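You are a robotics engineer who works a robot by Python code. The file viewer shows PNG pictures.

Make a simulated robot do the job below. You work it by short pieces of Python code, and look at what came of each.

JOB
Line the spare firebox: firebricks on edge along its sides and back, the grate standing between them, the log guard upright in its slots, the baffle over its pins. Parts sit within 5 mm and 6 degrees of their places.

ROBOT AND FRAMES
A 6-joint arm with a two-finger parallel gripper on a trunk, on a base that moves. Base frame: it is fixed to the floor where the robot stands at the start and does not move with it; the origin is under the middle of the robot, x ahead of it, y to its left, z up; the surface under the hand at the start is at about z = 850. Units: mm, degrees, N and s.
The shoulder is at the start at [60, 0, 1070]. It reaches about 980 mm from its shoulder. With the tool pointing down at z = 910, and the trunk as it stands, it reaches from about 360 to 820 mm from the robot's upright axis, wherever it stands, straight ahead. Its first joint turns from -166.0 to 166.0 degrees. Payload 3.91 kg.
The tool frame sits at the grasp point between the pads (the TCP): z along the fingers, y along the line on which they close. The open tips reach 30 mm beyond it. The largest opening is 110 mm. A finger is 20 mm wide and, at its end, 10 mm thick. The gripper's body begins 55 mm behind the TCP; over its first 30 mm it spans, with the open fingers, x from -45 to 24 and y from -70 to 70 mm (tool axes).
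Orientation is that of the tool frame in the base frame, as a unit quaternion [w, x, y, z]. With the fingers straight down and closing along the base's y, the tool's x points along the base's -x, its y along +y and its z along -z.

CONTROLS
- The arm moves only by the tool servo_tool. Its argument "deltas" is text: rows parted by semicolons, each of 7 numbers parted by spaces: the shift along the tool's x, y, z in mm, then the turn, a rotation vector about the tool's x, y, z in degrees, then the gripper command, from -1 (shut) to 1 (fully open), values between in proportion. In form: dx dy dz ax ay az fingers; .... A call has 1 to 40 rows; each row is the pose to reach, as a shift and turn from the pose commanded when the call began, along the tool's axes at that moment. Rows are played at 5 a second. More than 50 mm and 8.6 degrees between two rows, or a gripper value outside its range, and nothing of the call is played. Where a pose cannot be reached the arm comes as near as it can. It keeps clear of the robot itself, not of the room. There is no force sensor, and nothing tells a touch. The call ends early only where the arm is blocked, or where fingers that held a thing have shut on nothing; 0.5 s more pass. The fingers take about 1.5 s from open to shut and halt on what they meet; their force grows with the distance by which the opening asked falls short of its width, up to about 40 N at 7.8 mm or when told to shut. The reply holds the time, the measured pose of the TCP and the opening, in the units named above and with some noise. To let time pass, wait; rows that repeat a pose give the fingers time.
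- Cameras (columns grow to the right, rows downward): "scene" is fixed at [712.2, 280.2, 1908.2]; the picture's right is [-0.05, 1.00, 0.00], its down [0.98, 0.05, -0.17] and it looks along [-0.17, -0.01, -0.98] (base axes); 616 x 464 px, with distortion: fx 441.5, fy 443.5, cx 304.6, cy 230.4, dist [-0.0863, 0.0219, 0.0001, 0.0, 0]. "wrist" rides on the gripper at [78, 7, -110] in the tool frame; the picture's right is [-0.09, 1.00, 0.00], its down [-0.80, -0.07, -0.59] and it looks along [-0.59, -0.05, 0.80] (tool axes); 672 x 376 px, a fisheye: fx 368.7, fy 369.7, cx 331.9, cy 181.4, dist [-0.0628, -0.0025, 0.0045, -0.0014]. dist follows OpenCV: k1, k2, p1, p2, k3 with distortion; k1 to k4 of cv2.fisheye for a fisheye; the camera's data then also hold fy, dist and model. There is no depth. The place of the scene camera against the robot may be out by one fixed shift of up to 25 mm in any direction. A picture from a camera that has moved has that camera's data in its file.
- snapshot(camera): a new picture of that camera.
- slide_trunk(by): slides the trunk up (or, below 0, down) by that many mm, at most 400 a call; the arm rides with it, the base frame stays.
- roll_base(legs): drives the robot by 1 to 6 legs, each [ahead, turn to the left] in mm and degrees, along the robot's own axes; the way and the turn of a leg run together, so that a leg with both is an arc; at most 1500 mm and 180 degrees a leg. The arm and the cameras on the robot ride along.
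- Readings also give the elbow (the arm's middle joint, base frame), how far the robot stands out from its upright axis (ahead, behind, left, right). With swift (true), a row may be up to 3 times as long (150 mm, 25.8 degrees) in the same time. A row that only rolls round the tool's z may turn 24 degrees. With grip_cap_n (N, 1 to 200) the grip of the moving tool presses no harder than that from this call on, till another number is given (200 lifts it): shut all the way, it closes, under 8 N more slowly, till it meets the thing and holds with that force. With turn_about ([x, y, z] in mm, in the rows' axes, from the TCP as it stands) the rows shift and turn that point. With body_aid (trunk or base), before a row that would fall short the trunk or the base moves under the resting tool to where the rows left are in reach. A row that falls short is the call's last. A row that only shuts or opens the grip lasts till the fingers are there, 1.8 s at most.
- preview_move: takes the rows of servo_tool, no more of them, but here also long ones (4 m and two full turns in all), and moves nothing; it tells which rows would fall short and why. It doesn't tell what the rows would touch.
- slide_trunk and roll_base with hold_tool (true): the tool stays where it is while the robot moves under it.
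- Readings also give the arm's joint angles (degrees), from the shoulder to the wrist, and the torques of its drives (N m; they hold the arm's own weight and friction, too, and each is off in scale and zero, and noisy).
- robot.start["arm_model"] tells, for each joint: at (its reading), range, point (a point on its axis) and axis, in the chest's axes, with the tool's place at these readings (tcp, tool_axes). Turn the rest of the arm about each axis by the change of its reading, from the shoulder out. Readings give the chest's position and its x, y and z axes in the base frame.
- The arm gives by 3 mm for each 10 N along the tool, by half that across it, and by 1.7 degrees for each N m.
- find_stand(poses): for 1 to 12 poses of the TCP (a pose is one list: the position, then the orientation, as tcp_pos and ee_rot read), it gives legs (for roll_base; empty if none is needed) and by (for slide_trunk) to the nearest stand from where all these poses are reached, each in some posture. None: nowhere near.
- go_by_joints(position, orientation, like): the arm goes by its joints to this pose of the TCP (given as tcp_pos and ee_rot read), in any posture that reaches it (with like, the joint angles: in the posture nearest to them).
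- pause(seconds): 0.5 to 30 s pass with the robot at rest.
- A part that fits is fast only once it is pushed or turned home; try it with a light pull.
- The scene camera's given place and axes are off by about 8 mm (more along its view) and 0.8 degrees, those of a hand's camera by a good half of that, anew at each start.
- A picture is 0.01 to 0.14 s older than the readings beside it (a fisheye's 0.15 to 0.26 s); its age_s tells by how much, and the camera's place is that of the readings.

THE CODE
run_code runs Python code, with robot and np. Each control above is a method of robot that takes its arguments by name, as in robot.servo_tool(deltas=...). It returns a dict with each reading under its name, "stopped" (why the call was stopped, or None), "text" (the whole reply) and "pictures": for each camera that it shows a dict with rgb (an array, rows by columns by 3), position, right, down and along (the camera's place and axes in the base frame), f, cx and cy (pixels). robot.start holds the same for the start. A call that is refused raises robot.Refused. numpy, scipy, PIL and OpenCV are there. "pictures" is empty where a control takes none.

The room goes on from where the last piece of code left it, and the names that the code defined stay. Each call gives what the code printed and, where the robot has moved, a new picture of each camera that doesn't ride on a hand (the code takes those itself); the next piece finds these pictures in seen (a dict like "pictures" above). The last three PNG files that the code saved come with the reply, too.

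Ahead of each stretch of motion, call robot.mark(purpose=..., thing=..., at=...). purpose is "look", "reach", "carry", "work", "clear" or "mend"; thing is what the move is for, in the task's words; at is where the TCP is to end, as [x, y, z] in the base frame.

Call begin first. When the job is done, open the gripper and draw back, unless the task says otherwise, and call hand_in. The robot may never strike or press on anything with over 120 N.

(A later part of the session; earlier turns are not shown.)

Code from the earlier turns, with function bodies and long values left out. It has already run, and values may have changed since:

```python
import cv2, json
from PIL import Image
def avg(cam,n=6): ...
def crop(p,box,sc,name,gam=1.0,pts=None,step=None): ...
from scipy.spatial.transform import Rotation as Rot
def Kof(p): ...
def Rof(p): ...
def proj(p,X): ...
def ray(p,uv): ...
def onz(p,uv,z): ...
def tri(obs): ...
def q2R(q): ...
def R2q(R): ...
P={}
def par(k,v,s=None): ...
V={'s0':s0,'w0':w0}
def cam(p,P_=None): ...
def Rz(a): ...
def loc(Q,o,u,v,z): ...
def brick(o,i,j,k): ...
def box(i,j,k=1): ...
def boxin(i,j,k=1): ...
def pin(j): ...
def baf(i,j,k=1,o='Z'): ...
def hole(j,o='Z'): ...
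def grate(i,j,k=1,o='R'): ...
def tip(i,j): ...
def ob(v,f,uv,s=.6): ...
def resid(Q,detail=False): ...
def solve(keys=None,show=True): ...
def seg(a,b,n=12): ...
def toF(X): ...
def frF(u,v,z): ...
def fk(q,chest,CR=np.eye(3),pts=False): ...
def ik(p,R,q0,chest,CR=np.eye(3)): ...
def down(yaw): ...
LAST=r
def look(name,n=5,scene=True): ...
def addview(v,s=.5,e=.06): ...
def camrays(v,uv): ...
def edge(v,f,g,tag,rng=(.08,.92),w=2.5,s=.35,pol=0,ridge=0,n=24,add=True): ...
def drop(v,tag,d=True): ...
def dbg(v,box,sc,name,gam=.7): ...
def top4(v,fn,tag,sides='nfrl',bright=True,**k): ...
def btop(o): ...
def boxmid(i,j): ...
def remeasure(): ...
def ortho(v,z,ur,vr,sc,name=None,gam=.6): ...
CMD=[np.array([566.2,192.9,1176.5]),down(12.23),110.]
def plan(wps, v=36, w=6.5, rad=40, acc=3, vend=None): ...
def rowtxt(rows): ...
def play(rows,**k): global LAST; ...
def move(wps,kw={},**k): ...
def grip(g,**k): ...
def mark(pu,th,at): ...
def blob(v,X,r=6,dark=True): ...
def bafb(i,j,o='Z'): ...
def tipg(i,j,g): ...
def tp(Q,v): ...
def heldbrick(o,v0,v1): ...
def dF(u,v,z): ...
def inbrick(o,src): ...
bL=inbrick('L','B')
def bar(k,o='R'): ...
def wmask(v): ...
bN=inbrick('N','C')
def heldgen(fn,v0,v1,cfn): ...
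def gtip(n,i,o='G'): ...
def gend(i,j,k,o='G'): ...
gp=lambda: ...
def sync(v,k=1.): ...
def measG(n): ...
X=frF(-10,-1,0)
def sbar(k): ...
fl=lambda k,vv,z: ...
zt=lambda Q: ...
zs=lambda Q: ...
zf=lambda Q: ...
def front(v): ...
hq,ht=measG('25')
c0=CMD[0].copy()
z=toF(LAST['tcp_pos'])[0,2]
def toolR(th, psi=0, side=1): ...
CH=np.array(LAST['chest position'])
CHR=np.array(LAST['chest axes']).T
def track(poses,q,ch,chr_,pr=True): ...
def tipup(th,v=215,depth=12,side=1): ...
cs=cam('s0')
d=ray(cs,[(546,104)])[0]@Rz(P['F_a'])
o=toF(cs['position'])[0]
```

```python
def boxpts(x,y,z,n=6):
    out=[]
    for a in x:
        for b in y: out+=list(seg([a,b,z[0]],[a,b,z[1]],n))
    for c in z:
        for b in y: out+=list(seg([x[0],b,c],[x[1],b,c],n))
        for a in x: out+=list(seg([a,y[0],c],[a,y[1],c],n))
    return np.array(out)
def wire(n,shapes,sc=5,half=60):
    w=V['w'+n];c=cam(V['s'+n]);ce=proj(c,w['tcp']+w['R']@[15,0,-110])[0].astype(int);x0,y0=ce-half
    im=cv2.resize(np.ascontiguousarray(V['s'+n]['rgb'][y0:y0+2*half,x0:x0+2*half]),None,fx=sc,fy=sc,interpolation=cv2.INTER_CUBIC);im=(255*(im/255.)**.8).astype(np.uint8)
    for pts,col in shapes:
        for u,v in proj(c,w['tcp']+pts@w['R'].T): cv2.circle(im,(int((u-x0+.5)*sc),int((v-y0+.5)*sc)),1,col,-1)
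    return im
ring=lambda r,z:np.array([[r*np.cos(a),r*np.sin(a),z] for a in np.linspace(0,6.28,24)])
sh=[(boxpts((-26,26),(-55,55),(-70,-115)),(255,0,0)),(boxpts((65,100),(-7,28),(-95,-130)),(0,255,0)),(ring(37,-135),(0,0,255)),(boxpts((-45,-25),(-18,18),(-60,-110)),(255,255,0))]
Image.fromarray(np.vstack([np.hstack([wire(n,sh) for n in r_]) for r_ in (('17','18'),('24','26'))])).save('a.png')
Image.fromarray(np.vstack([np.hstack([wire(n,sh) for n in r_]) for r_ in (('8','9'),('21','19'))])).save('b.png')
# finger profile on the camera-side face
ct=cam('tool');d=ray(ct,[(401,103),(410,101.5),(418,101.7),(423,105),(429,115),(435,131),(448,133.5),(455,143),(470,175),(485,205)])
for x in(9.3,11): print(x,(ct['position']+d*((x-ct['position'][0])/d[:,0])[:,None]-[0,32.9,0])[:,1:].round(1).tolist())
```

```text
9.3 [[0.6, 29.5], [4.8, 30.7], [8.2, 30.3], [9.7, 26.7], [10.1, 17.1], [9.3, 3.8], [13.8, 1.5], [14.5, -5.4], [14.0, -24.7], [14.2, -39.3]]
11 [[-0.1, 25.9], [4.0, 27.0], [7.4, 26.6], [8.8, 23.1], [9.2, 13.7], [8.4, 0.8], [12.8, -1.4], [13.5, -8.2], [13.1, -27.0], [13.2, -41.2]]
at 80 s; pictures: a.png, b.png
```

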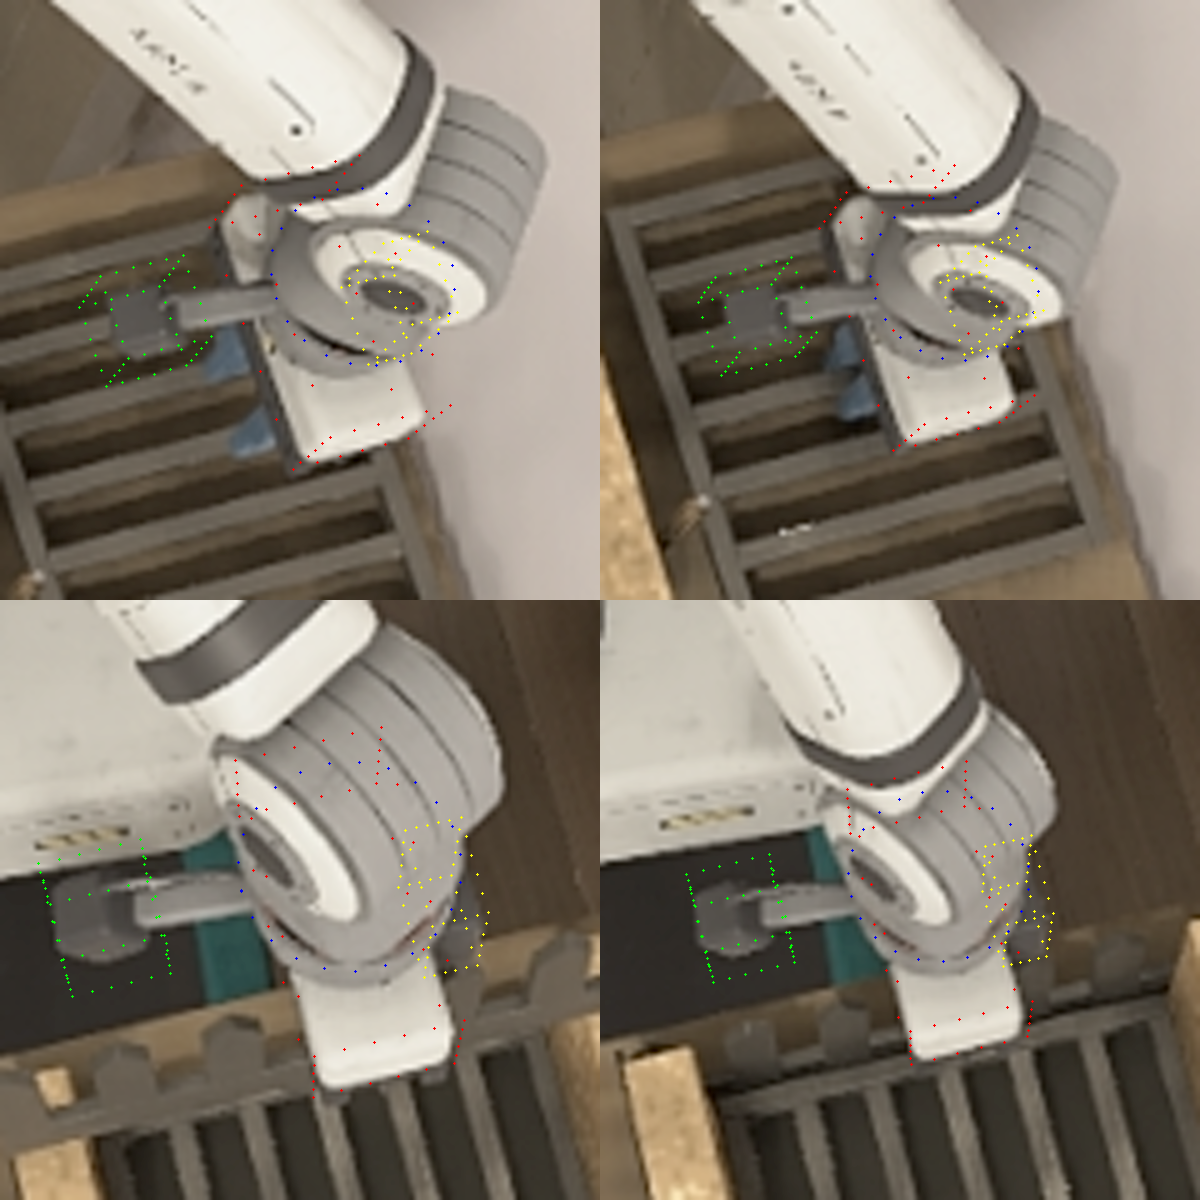

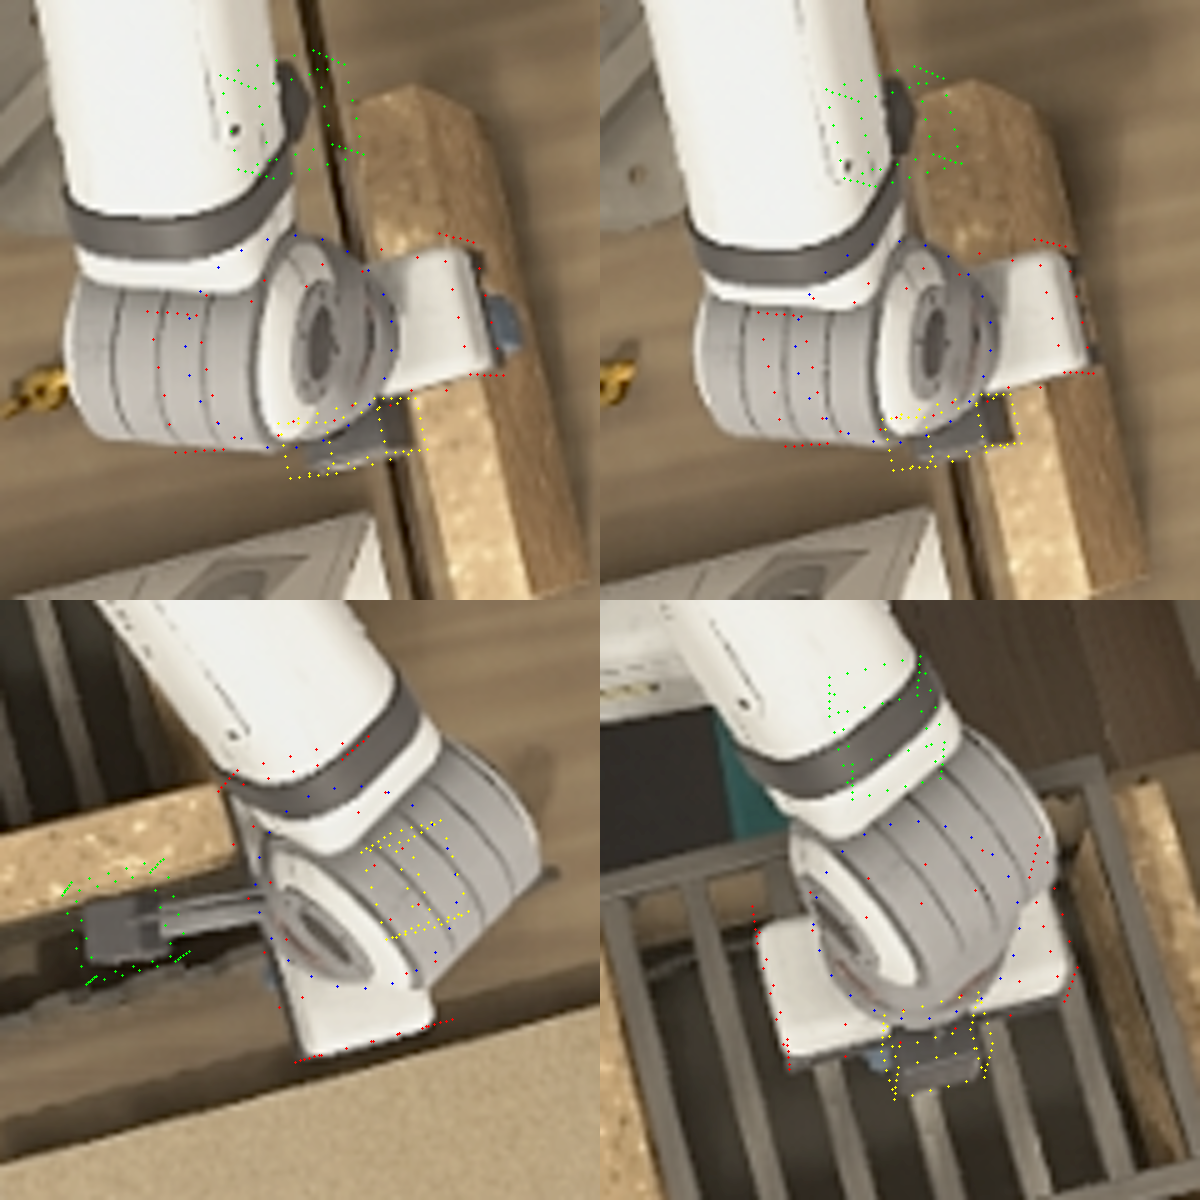

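```python
ENV={'table':((-163,393),(-900,414),(-40,0)),'box':((-128,127),(-153.5,153.5),(0,10)),'wallL':((-128,127),(149.5,153.5),(0,84)),'wallB':((123,127),(-153.5,153.5),(0,84)),'wallR':((-128,127),(-153.5,-149.5),(0,84)),
'L':((-110,120),(117,149),(0,122.5)),'K':((-109,121),(-150,-116),(0,122.5)),'N':((89,122),(-115,115),(0,122.5)),'grate':((-108,88),(-114,113),(0,36)),
'pinL':((57.5,66.5),(161,170.5),(0,158)),'pinR':((57.5,66.5),(-170.5,-161),(0,158)),'brk':((50,75),(153,179),(0,45)),'wall':((-2000,2000),(420,500),(-900,2000))}
for n in range(-3,4): ENV['g%d'%n]=((-123,-115),(45.1*n-12,45.1*n+12),(0,87));ENV['t%d'%n]=((-123,-115),(45.1*n-4,45.1*n+4),(0,100))
def cloud(g):
    c=[boxpts((-24,24),(-55,55),(-55,-102),12),boxpts((66,98),(-9,22),(-100,-137)),boxpts((-45,-24),(-18,18),(-58,-110),8),boxpts((30,80),(-6,8),(-118,-142))]+[ring(39,z) for z in range(-105,-175,-7)]
    for s in(-1,1): c+=[boxpts((-10,10),(s*g/2,s*(g/2+10)),(3,30)),boxpts((-11,11),(s*g/2,s*(g/2+14.7)),(-70,3),10)]
    return np.vstack(c)
def bd(X,b):
    b=np.array(b,float);d=np.maximum(b[:,0]-X,X-b[:,1]);return np.linalg.norm(np.maximum(d,0),axis=1)+np.minimum(d.max(1),0)
def clear(q,g,extra=None,top=3):
    p,R,J=fk(q,CH,CHR,True);X=toF(p+cloud(g)@R.T);r=np.zeros(len(X))
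    fa=J[5]-J[4];ax=np.cross(fa,R[:,2]);ax/=max(np.linalg.norm(ax),1e-6)
    A=toF(np.vstack([seg(J[4],J[5],20),seg(J[5]-ax*18,J[5]+ax*18,3),seg(J[5],J[5]+R[:,2]*20,3),[J[3]]]));X=np.vstack([X,A]);r=np.r_[r,np.full(len(A)-1,44),75]
    E=dict(ENV,**(extra or {}));return sorted([(round(float((bd(X,b)-r).min())),k) for k,b in E.items()])[:top]
BAF={'baffle':((226.5,347),(-20,352),(13,33))}
TH,PSI,G0=11,-12,76
def scoop(u,v,zt,th=TH,g=G0):
    R=toolR(th,PSI);return frF(u,v,zt)-R@[0,-g/2,30],R
print(toolR(TH,PSI).T@[0,0,1])
q=[-50,55,0,93,60,-50,60]
for nm,(p,R) in[('hover',scoop(140,255,110)),('look',scoop(150,222,22)),('edge',scoop(218,196,11.5)),('in',scoop(260,184,11.5))]:
    q,e=ik(p,R,q,CH,CHR);print(nm,toF(p)[0],q,round(e,1),clear(q,G0,BAF,4))
    if nm=='hover': qh=q;ph,Rh=p,R
qu,e=ik(frF(-110,0,215),down(106.5),LAST['joint angles'],CH,CHR)
for t in np.linspace(0,1,11): qq=qu+(qh-qu)*t;print(toF(fk(qq,CH,CHR)[0])[0],clear(qq,G0,BAF))
q=qh
for nm,u,v,z,th in[('lift',228,190,200,10),('mid',120,100,215,3),('over',3,25,185,0),('in',3,25,155,1),('seat',3,25,140,3.5),('back',-40,25,160,3.5)]:
    q,e=ik(frF(u,v,z),toolR(th,PSI),q,CH,CHR);print(nm,q,round(e,1),clear(q,20 if nm!='back' else 70,None,4))
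crop(V['w0'],(385,65,440,145),10,'a.png',.8,proj(cam('w0'),[frF(P['pin_u'],-P['pin_v']+d,z) for d in(-4,4) for z in(50,80,110,140,150)]+[pin(-1)(P)]))
ortho('w16',P['Z_H'],(270,305),(-18,18),20,'b.png',.8)
crop(V['w19'],(540,165,610,250),10,'c.png',.8,proj(cam('w19'),[frF(P['pin_u']-d*.7,P['pin_v']+d*.7,z) for d in(-4,4) for z in(110,125,140,150)]+[pin(1)(P)]))
```

```text
[-0.   1.  -0.2]
hover [118.4 261.2 152.9] [-62.8  48.3   0.   93.7  81.4 -69.7  49.3] 0.0 [(34, 'wall'), (59, 'pinL'), (84, 'L'), (94, 'wallB')]
look [128.4 228.2  64.9] [-60.1  56.1   0.   96.1  75.4 -70.4  60.3] 0.0 [(12, 'table'), (23, 'brk'), (26, 'pinL'), (43, 'wallL')]
edge [196.4 202.2  54.4] [-53.1  59.1   0.   90.9  69.7 -66.5  59.2] 0.0 [(1, 'table'), (7, 'baffle'), (15, 'brk'), (16, 'pinL')]
in [238.4 190.2  54.4] [-49.4  60.8   0.   86.3  67.4 -63.6  57.1] 0.0 [(-4, 'baffle'), (1, 'table'), (8, 'pinL'), (13, 'brk')]
[-110.   -0.  215.] [(89, 't0'), (94, 't-1'), (94, 't1')]
[-73.9  68.  209.1] [(61, 'L'), (76, 't2'), (80, 't1')]
[-37.  130.3 208.1] [(53, 'L'), (62, 'pinL'), (86, 't3')]
[  0.  184.  209.7] [(26, 'pinL'), (53, 'L'), (85, 'N')]
[ 36.1 227.1 211.6] [(32, 'pinL'), (71, 'L'), (99, 'wallL')]
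[ 69.4 258.4 211.5] [(49, 'pinL'), (88, 'L'), (104, 'wall')]
[ 97.7 277.8 208. ] [(59, 'pinL'), (87, 'wall'), (97, 'L')]
[118.7 285.9 200.1] [(58, 'pinL'), (84, 'wall'), (98, 'L')]
[130.2 284.4 187.7] [(56, 'wall'), (58, 'pinL'), (92, 'L')]
[130.4 275.3 171.5] [(43, 'wall'), (62, 'pinL'), (93, 'L')]
[118.4 261.2 152.9] [(34, 'wall'), (59, 'pinL'), (84, 'L')]
lift [-50.1  45.1   0.   91.4  72.6 -61.1  46. ] 0.0 [(44, 'pinL'), (54, 'L'), (79, 'N'), (82, 'wallB')]
mid [-52.2  32.7   0.  120.1  64.  -74.1  65.1] 0.0 [(24, 'pinL'), (40, 'L'), (47, 'N'), (78, 't3')]
over [-58.9  30.3   0.  142.4  66.8 -87.1  83.4] 0.0 [(34, 't1'), (38, 't0'), (41, 't2'), (46, 'g0')]
in [-58.9  35.2   0.  141.8  66.7 -87.8  87.1] 0.0 [(16, 't1'), (21, 'g1'), (22, 'g0'), (22, 't0')]
seat [-58.8  36.4   0.  141.5  66.7 -85.8  87.4] 0.0 [(8, 't1'), (13, 'L'), (13, 'g1'), (15, 'g0')]
back [-65.6  32.    0.  145.8  73.5 -85.9  87.1] 0.0 [(15, 't0'), (15, 't1'), (22, 't2'), (23, 'g0')]
at 80 s; pictures: a.png, b.png, c.png
```

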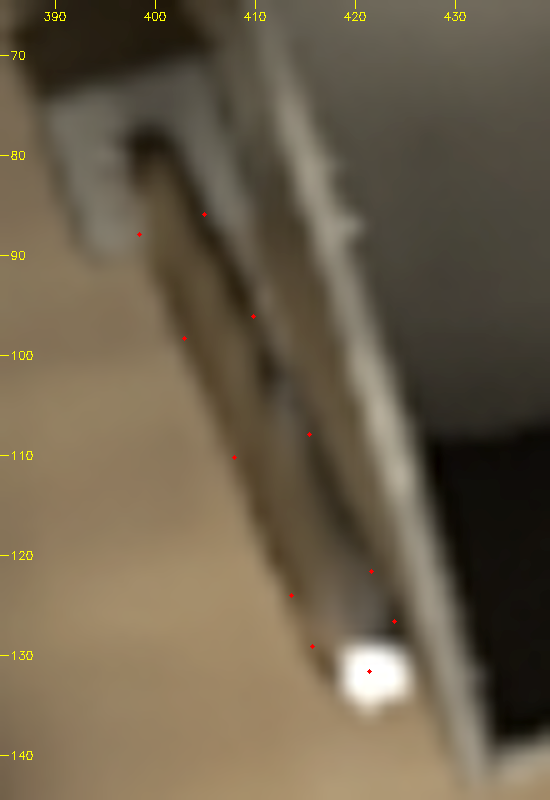

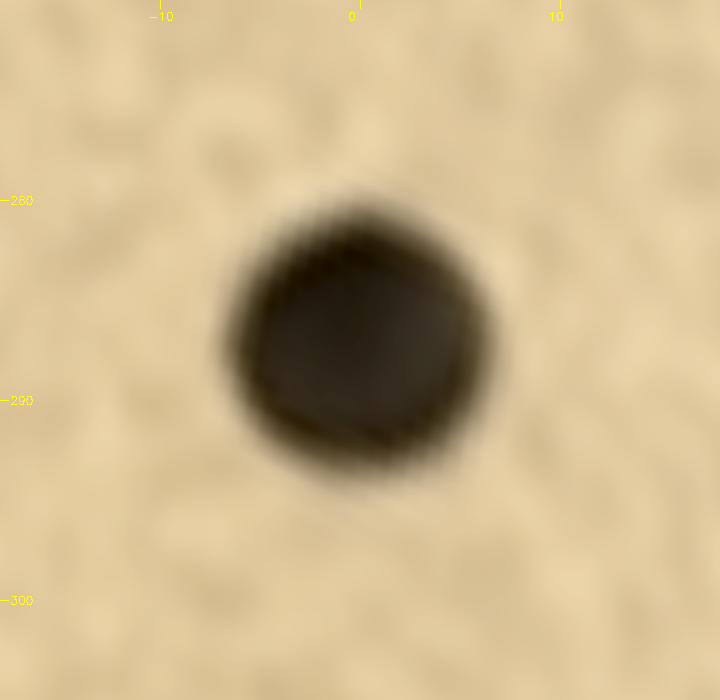

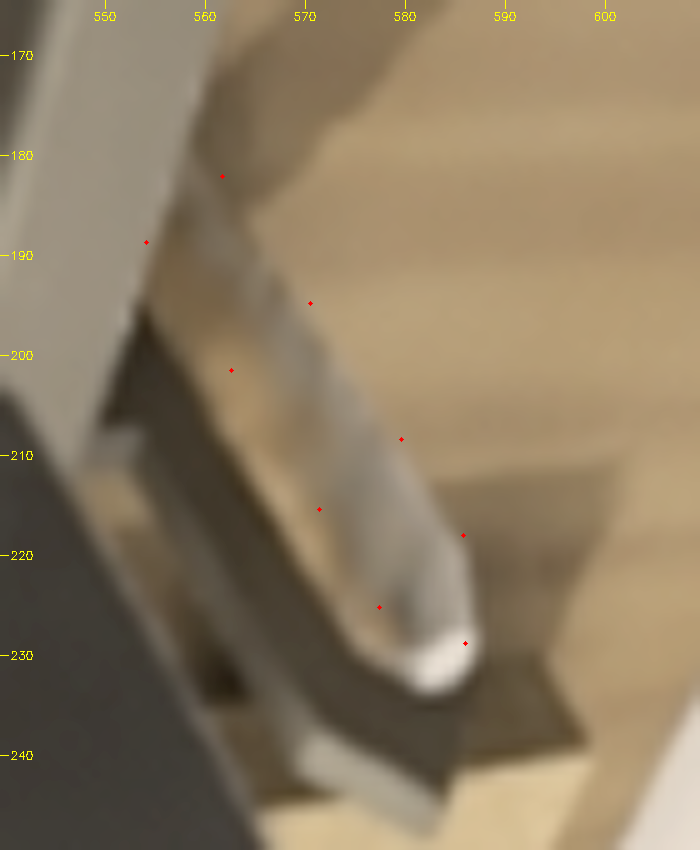

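```python
mark('clear','log guard',frF(-105,15,240))
grip(26)
move([(frF(-119,0.7,165),None,45),(frF(-105,15,240),None,G0)],v=40,rad=30)
ph,Rh=scoop(125,245,115);qh,e=ik(ph,Rh,qh,CH,CHR)
qu=np.array(LAST['joint angles'])
cl=[clear(qu+(qh-qu)*t,G0,BAF)[0] for t in np.linspace(0,1,15)];print(cl,qh)
assert min(c[0] for c in cl)>28
mark('reach','baffle',scoop(260,192,11.5)[0])
r=robot.go_by_joints(position=[float(x) for x in ph],orientation=[float(x) for x in R2q(Rh)],like=[float(x) for x in qh]);LAST=r;print(r['text'])
CMD[:]=[ph.copy(),Rh.copy(),G0]
look('27');addview('w27',.6,.08)
print(V['w27']['tcp']-ph,np.degrees(Rot.from_matrix(V['w27']['R']@Rh.T).as_rotvec()).round(2).tolist())
crop(V['w27'],(0,0,672,376),2,'a.png',.7);crop(V['s27'],(225,125,395,205),7,'b.png',.6)
```

```text
t 80.7 n 1 F [-117.7    1.    86.9] err [ 1.5  0.3 -2.5] [-0.07, 0.09, 0.12] gap 26.1 q [-40.1, 12.4, 0.0, 140.2, -0.1, 27.6, -54.1] tq [-0.45, -11.55, -1.26, -4.63, -0.12, -0.02, 0.23] trunk 115.0
t 83.5 n 7 F [-103.9   15.7  239.5] err [ 1.1  0.7 -0.5] [-0.02, -0.16, 0.12] gap 76.6 q [-40.7, -2.5, 0.0, 127.2, -0.1, 55.2, -53.4] tq [-0.07, -7.93, -1.33, -7.85, -0.05, -0.03, 0.13] trunk 115.0
[(109, 't0'), (86, 'L'), (71, 'L'), (61, 'pinL'), (43, 'pinL'), (39, 'pinL'), (52, 'pinL'), (62, 'pinL'), (69, 'pinL'), (68, 'pinL'), (62, 'pinL'), (59, 'pinL'), (52, 'wall'), (47, 'wall'), (44, 'wall')] [-63.6  46.1   0.   97.3  81.5 -70.4  50.9]
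time: 87.0
tcp_pos: [501.7, 577.4, 1006.0]
ee_rot: [0.445, 0.513, 0.574, 0.458]
finger_gap: 76.6
joint angles: [-63.5, 46.1, 0.0, 97.3, 81.5, -70.5, 50.9]
joint torques: [-0.67, -22.98, -1.23, -6.38, -0.73, -1.03, 0.17]
elbow: [237.7, 319.9, 1318.9]
trunk travel left (down, up): [-495.0, 115.0]
robot x, y, heading: [104.5, 3.6, 12.3]
stands out: [552.0, 260.0, 597.0, 263.0]
chest position: [102.6, 1.8, 1069.7]
chest axes: [[0.9776, 0.2107, -0.0001], [-0.2107, 0.9776, -0.0001], [0.0001, 0.0001, 1.0]]
27 tcp [ 502.2  578.  1007.1] F [104.3 252.  158.4] rot [79.23, -2.29, -85.41]
[0.6 1.  0.5] [-0.02, 0.0, -0.07]
at 87 s; pictures: scene, a.png, b.png
```

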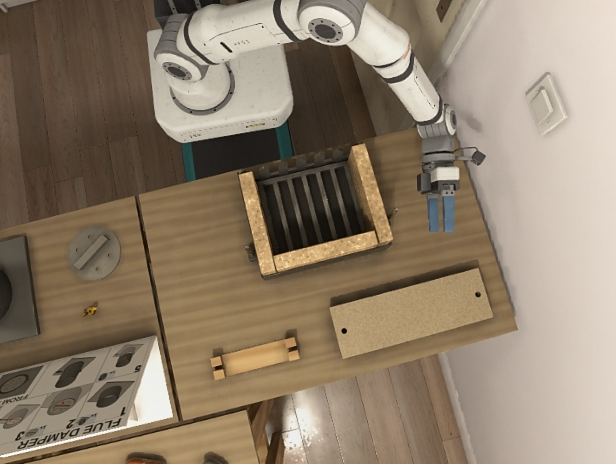

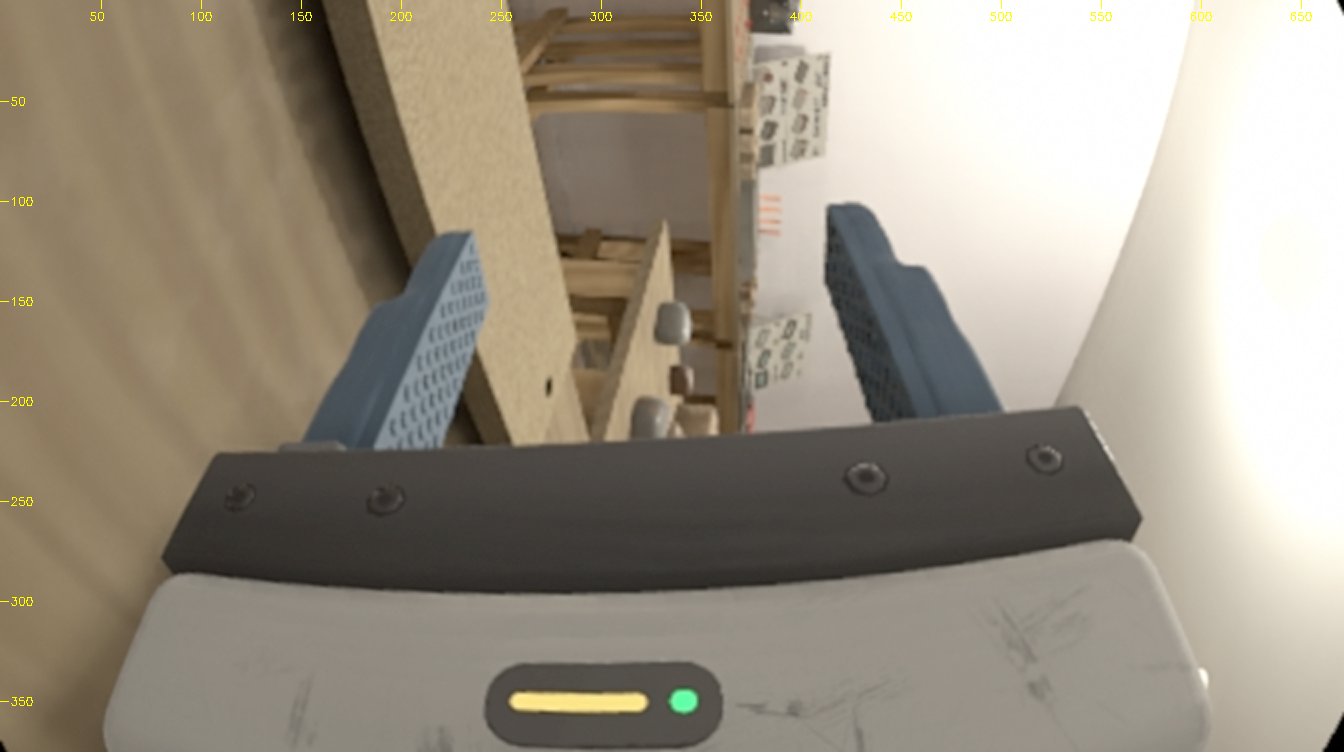

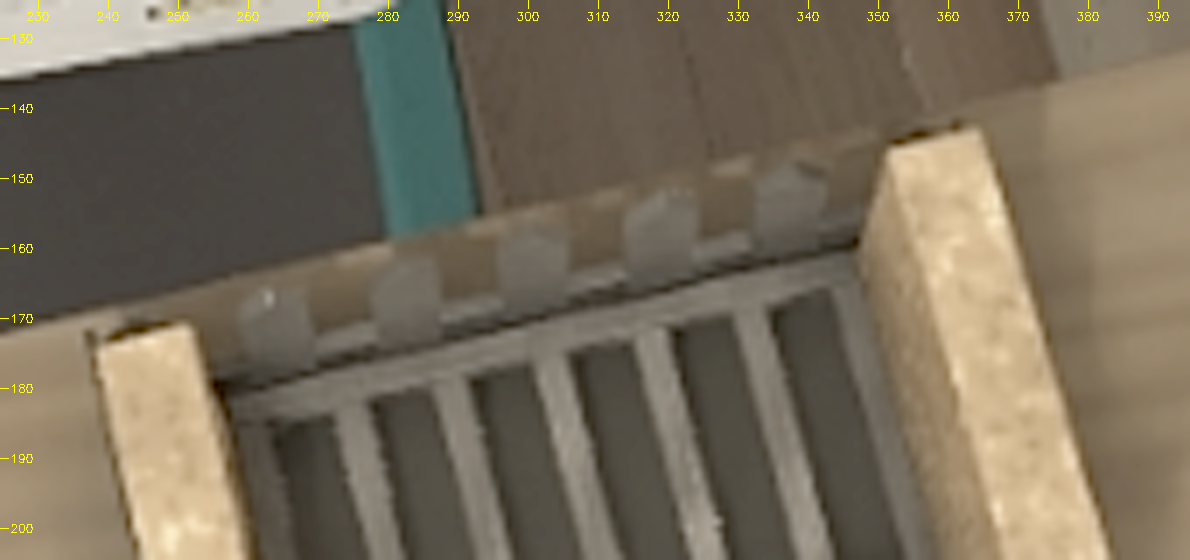

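```python
p,R=scoop(160,225,18)
move([(scoop(135,240,40)[0],None,None),(p,R,None)],v=25,rad=25)
look('28');addview('w28',.6,.08)
for v in('w27','w28'):
    top4(v,baf,'Z','nf',rng=(.1,.95),w=5,n=40,bright=False);top4(v,bafb,'Zb','n',rng=(.1,.95),w=5,n=40,bright=False)
solve(show=False);print({k:round(float(P[k]),1) for k in P if k[0] in 'Zt'})
def upright(v,name,gam=.5,box=(0,0,400,230),sc=4,pts=None):
    crop(V[v],box,sc,name,gam,pts); Image.open(name).rotate(90,expand=True).save(name)
upright('w28','a.png',.45,(100,0,400,230),4,proj(cam('w28'),seg(baf(-1,-1,0)(P),baf(-1,1,0)(P))))
crop(V['s28'],(340,110,520,330),5,'b.png',.7)
p_,R_=tp(P,'w28');print(toF(p_+R_@[0,-38.3,30]),toF(cam('w28')['position']))
```

```text
t 89.0 n 8 F [138.7 231.1  59.3] err [ 0.3 -0.1 -1.6] [-0.09, -0.09, -0.17] gap 76.6 q [-59.4, 57.3, 0.0, 94.1, 75.0, -69.9, 59.6] tq [-0.77, -25.15, -1.2, -5.24, -0.56, -1.05, 0.18] trunk 115.0
28 tcp [541.  567.8 909. ] F [138.7 231.2  60.3] rot [79.11, -2.32, -85.47]
cost 166.2 858
  big tool [201.8 119.2] [ 1.3 -0.3]
  big s0 [262.2 277.6] [-1.   0.1]
  big w0 [535.  138.5] [ 1.7 -0.1]
  big w1 [486.5 102.5] [1.8 0.9]
  line w5 hbl [-0.5 -0.9]
{'tz': 850.1, 'Z_x': 701.9, 'Z_y': 546.7, 'Z_a': 16.4, 'Z_D': 120.1, 'Z_W': 371.4, 'Z_H': 32.8, 'Z_hu': 0.2, 'Z_T': 19.6}
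[[160.  225.1  14.9]] [[ 46.4 329.1  85.4]]
at 89 s; pictures: scene, a.png, b.png
```

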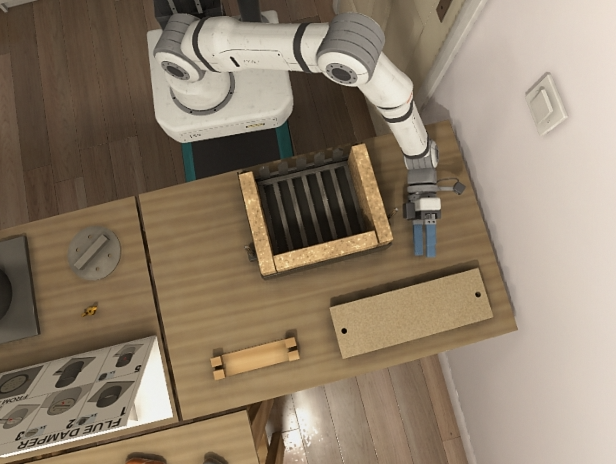

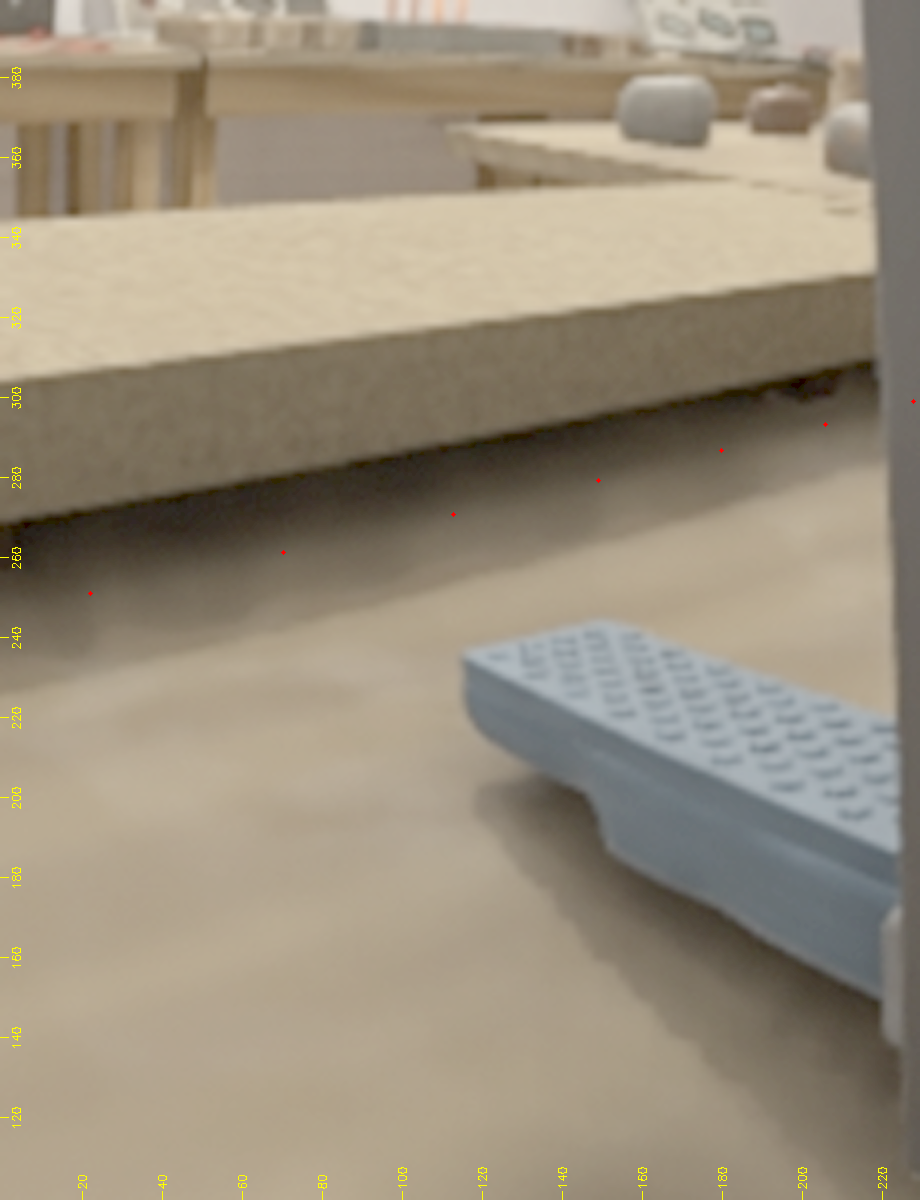

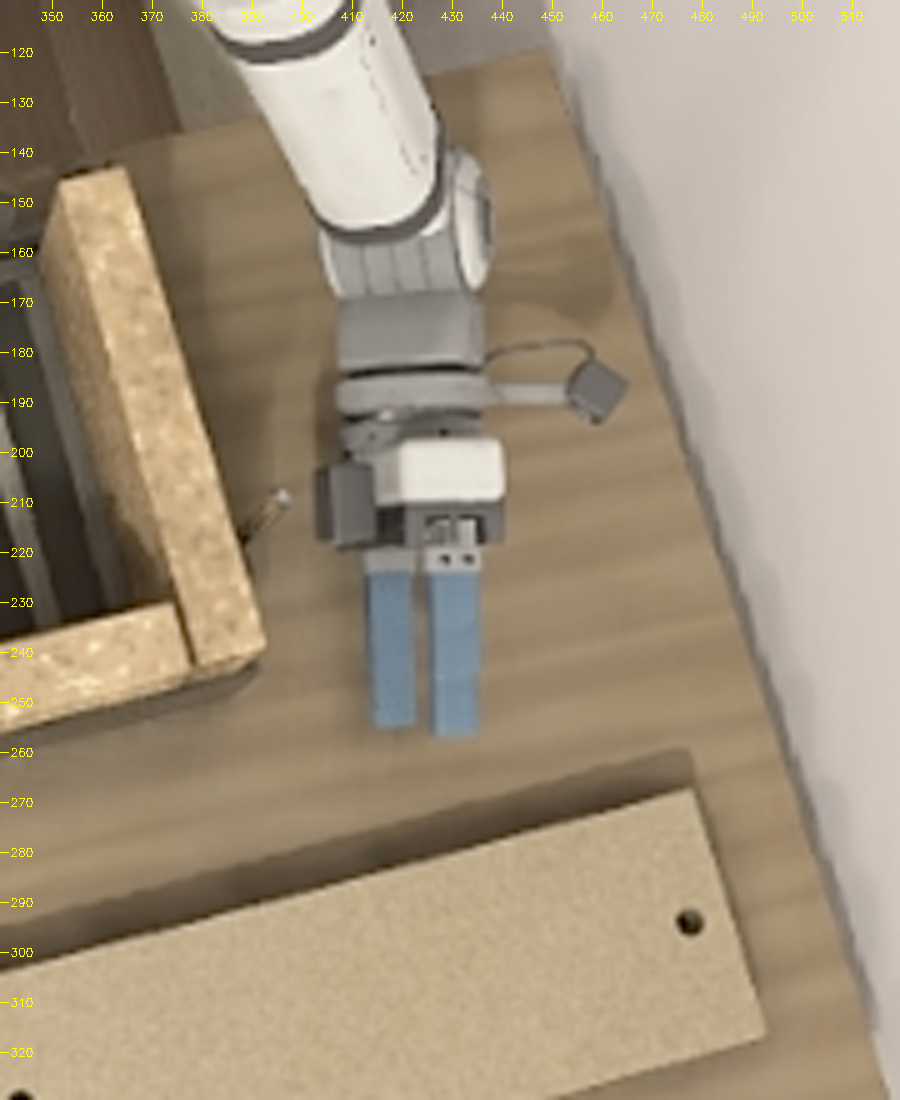

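```python
print(toF(onz(cam('w28'),[(299.5,192),(299,200),(301,208)],P['tz'])),toF(baf(0,0)(P)))
upright('w28','a.png',.35,(280,165,335,222),16)
ortho('w28',0,(190,275),(100,360),5,'b.png',.35)
upright('w27','c.png',.4,(140,0,300,230),5)
```

```text
[[246.7  76.2   0. ]
 [241.6  71.    0. ]
 [241.9  58.6   0. ]] [[287.  165.6  32.8]]
at 89 s; pictures: a.png, b.png, c.png
```

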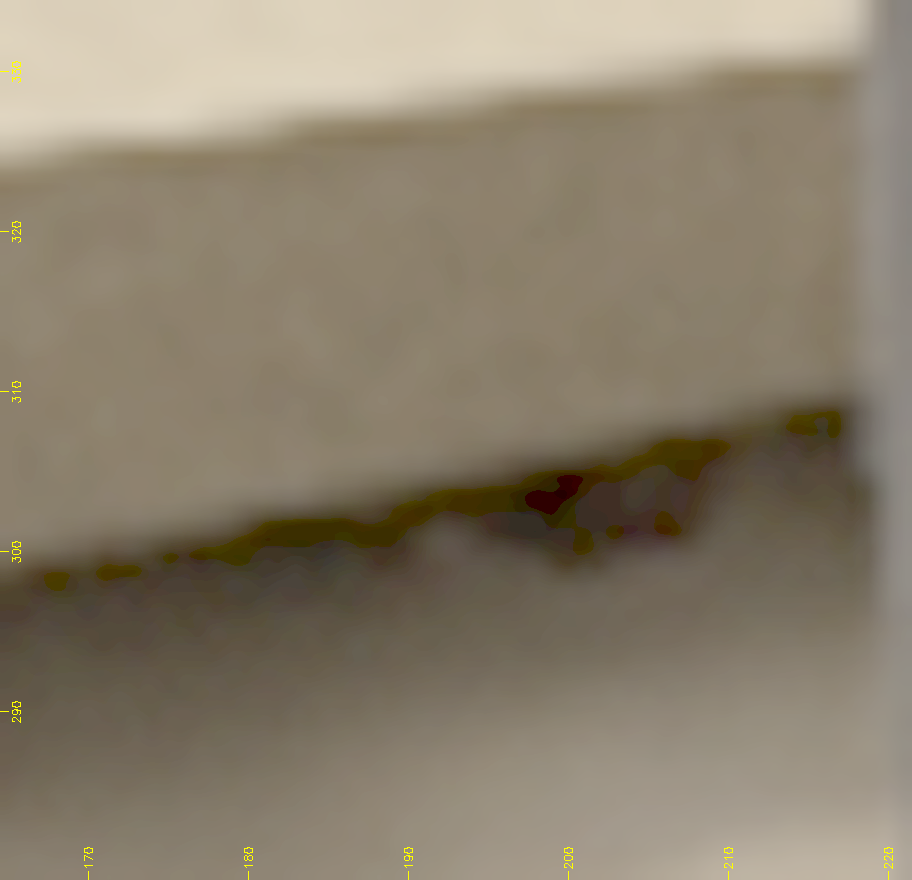

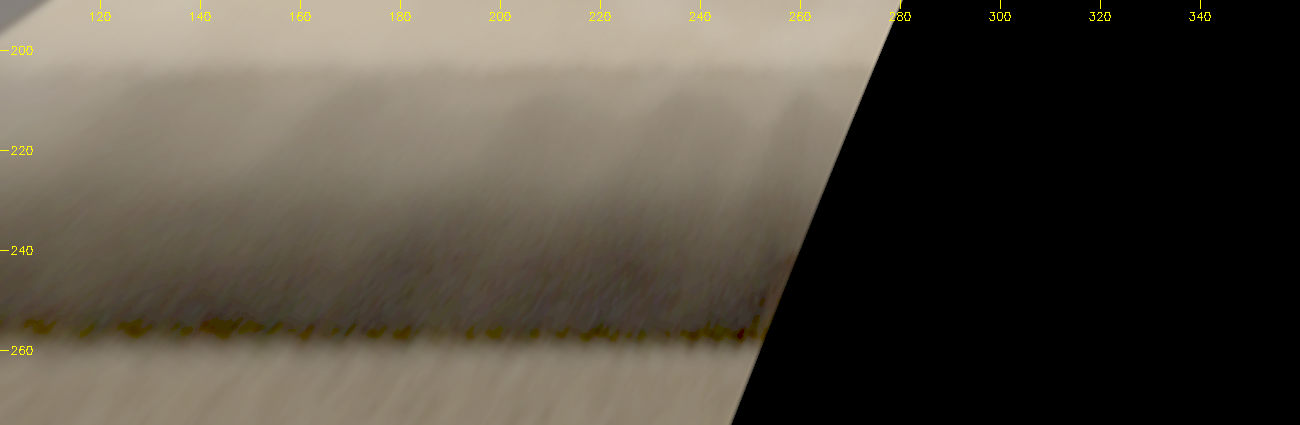

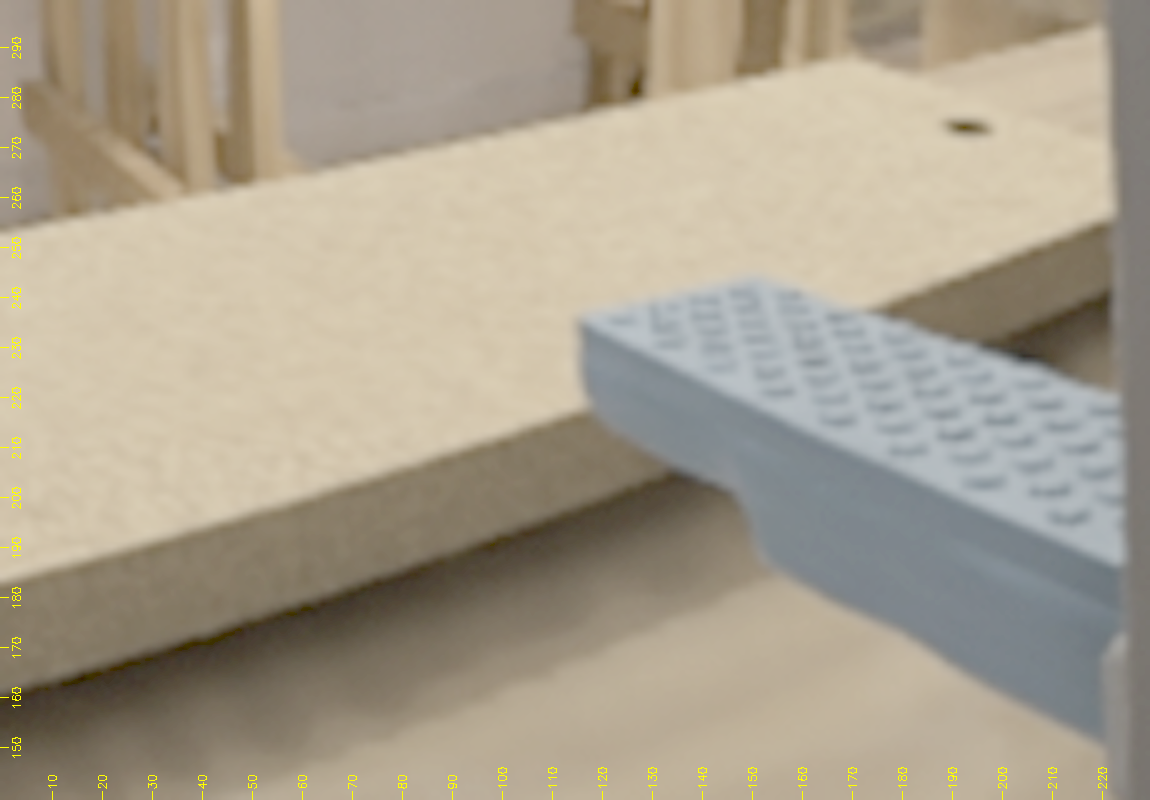

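```python
def tipF(v):
    p_,R_=tp(P,v);return toF(p_+R_@[0,-V[v]['gap']/2,30])[0]
t0=tipF('w28');c0=CMD[0].copy()
move([(c0+dF(*(np.array([200,208,11.5])-t0)),None,None),(c0+dF(*(np.array([216,200,10.6])-t0)),None,None)],v=20,rad=8)
look('29');addview('w29',.6,.08)
v='w29';top4(v,baf,'Z','nf',rng=(.1,.95),w=5,n=40,bright=False);top4(v,bafb,'Zb','n',rng=(.1,.95),w=5,n=40,bright=False)
solve(show=False);print({k:round(float(P[k]),1) for k in P if k[0] in 'Zt'},tipF('w29'))
upright('w29','a.png',.45,(100,0,400,230),4,np.vstack([proj(cam('w29'),seg(baf(-1,-1,0)(P),baf(-1,1,0)(P),30)),proj(cam('tool'),[[9.2,-38.3,30],[-9.2,-38.3,30]])]))
crop(V['s29'],(340,140,520,350),5,'b.png',.7)
```

```text
t 90.5 n 6 F [195.2 207.2  54.1] err [ 0.8  1.  -1.1] [-0.18, 0.05, -0.17] gap 76.6 q [-53.4, 59.1, 0.0, 90.4, 70.2, -66.5, 58.5] tq [-0.31, -25.19, -1.35, -5.79, -0.57, -0.99, 0.19] trunk 115.0
29 tcp [602.7 562.1 905.2] F [196.2 208.4  55.1] rot [79.16, -2.31, -85.37]
cost 169.1 870
  big tool [201.8 119.2] [ 1.4 -0.3]
  big tool [448.8 100.5] [-1.1  0.6]
  big s0 [262.2 277.6] [-1.   0.1]
  big w0 [535.  138.5] [ 1.7 -0.1]
  big w1 [486.5 102.5] [1.8 0.9]
  line w5 hbl [-0.5 -0.9]
{'tz': 850.5, 'Z_x': 701.9, 'Z_y': 546.6, 'Z_a': 16.4, 'Z_D': 120.0, 'Z_W': 371.4, 'Z_H': 32.8, 'Z_hu': 0.2, 'Z_T': 19.6} [217.  202.1  10.2]
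at 91 s; pictures: scene, a.png, b.png
```

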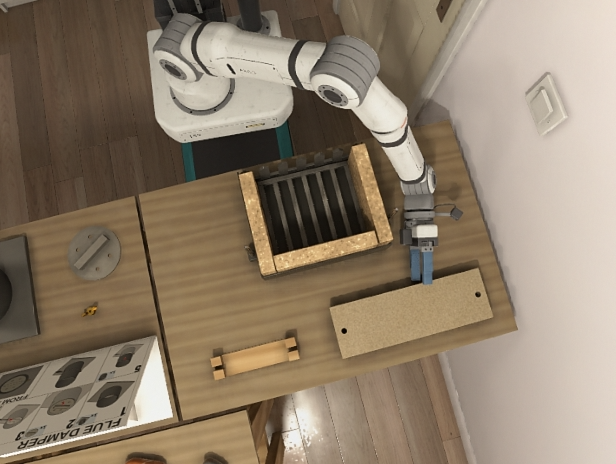

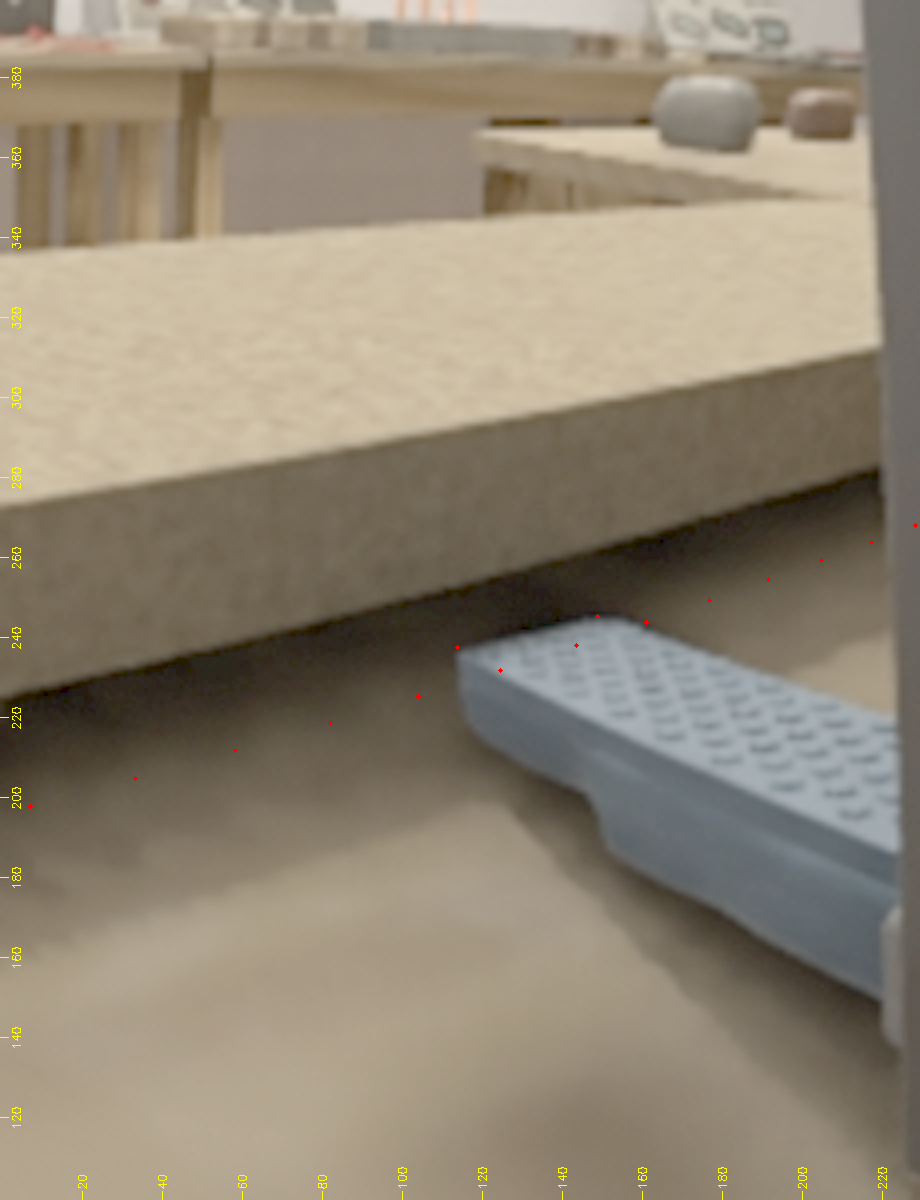

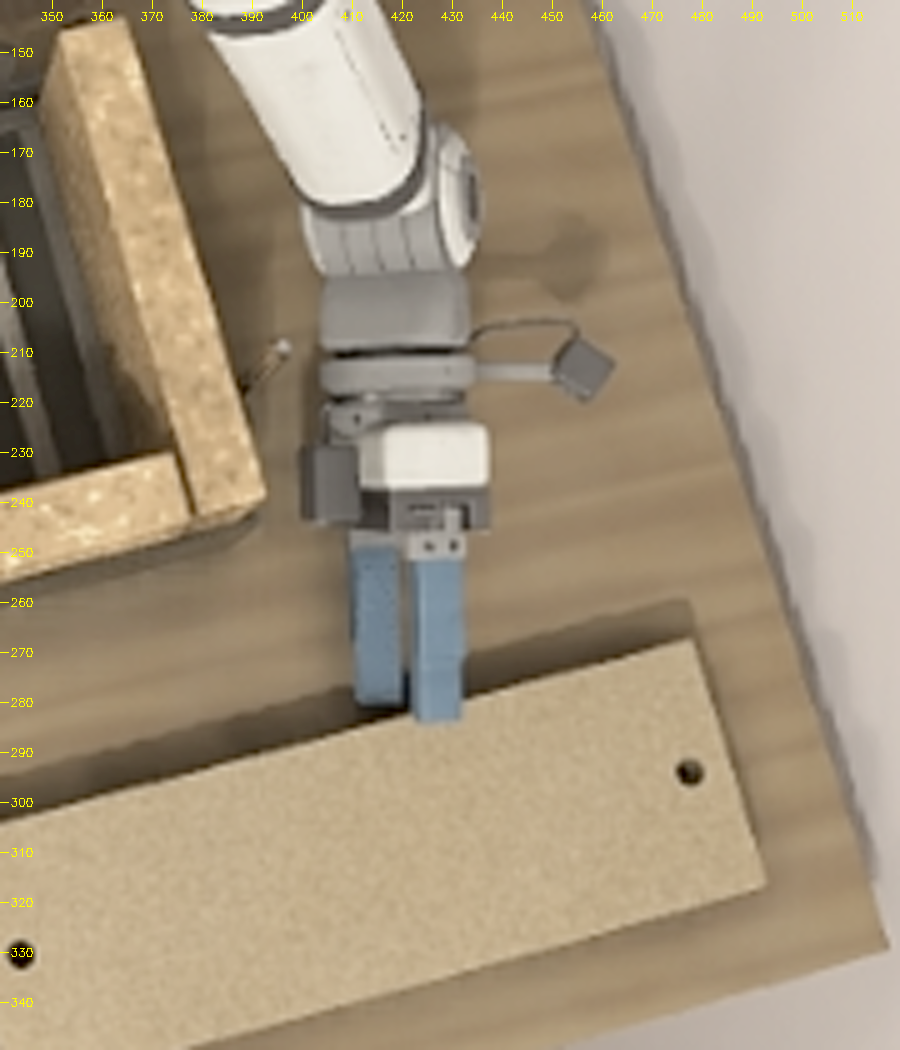

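```python
c0=CMD[0].copy();d=dF(42,-10,-.4)
play([(c0+d*k,CMD[1],G0) for k in(.15,.85,1.)])
look('30');addview('w30',.6,.08)
print(tipF('w30'))
upright('w30','a.png',.45,(100,0,480,230),3)
crop(V['s30'],(315,180,525,380),5,'b.png',.7,proj(cam('s30'),[baf(i,j)(P) for i in(-1,1) for j in(-1,1)]+[hole(j)(P) for j in(-1,1)]))
```

```text
t 91.6 n 3 F [236.5 194.7  53. ] err [ 0.1 -1.6 -1.4] [0.02, 0.07, -0.01] gap 76.6 q [-49.7, 60.8, 0.0, 85.9, 68.0, -63.5, 56.5] tq [0.87, -27.87, -1.26, -6.81, -0.86, -1.45, 0.19] trunk 115.0
30 tcp [645.6 560.6 904. ] F [236.8 194.8  53.5] rot [78.95, -2.32, -85.49]
[258.1 188.6  10.2]
at 92 s; pictures: scene, a.png, b.png
```

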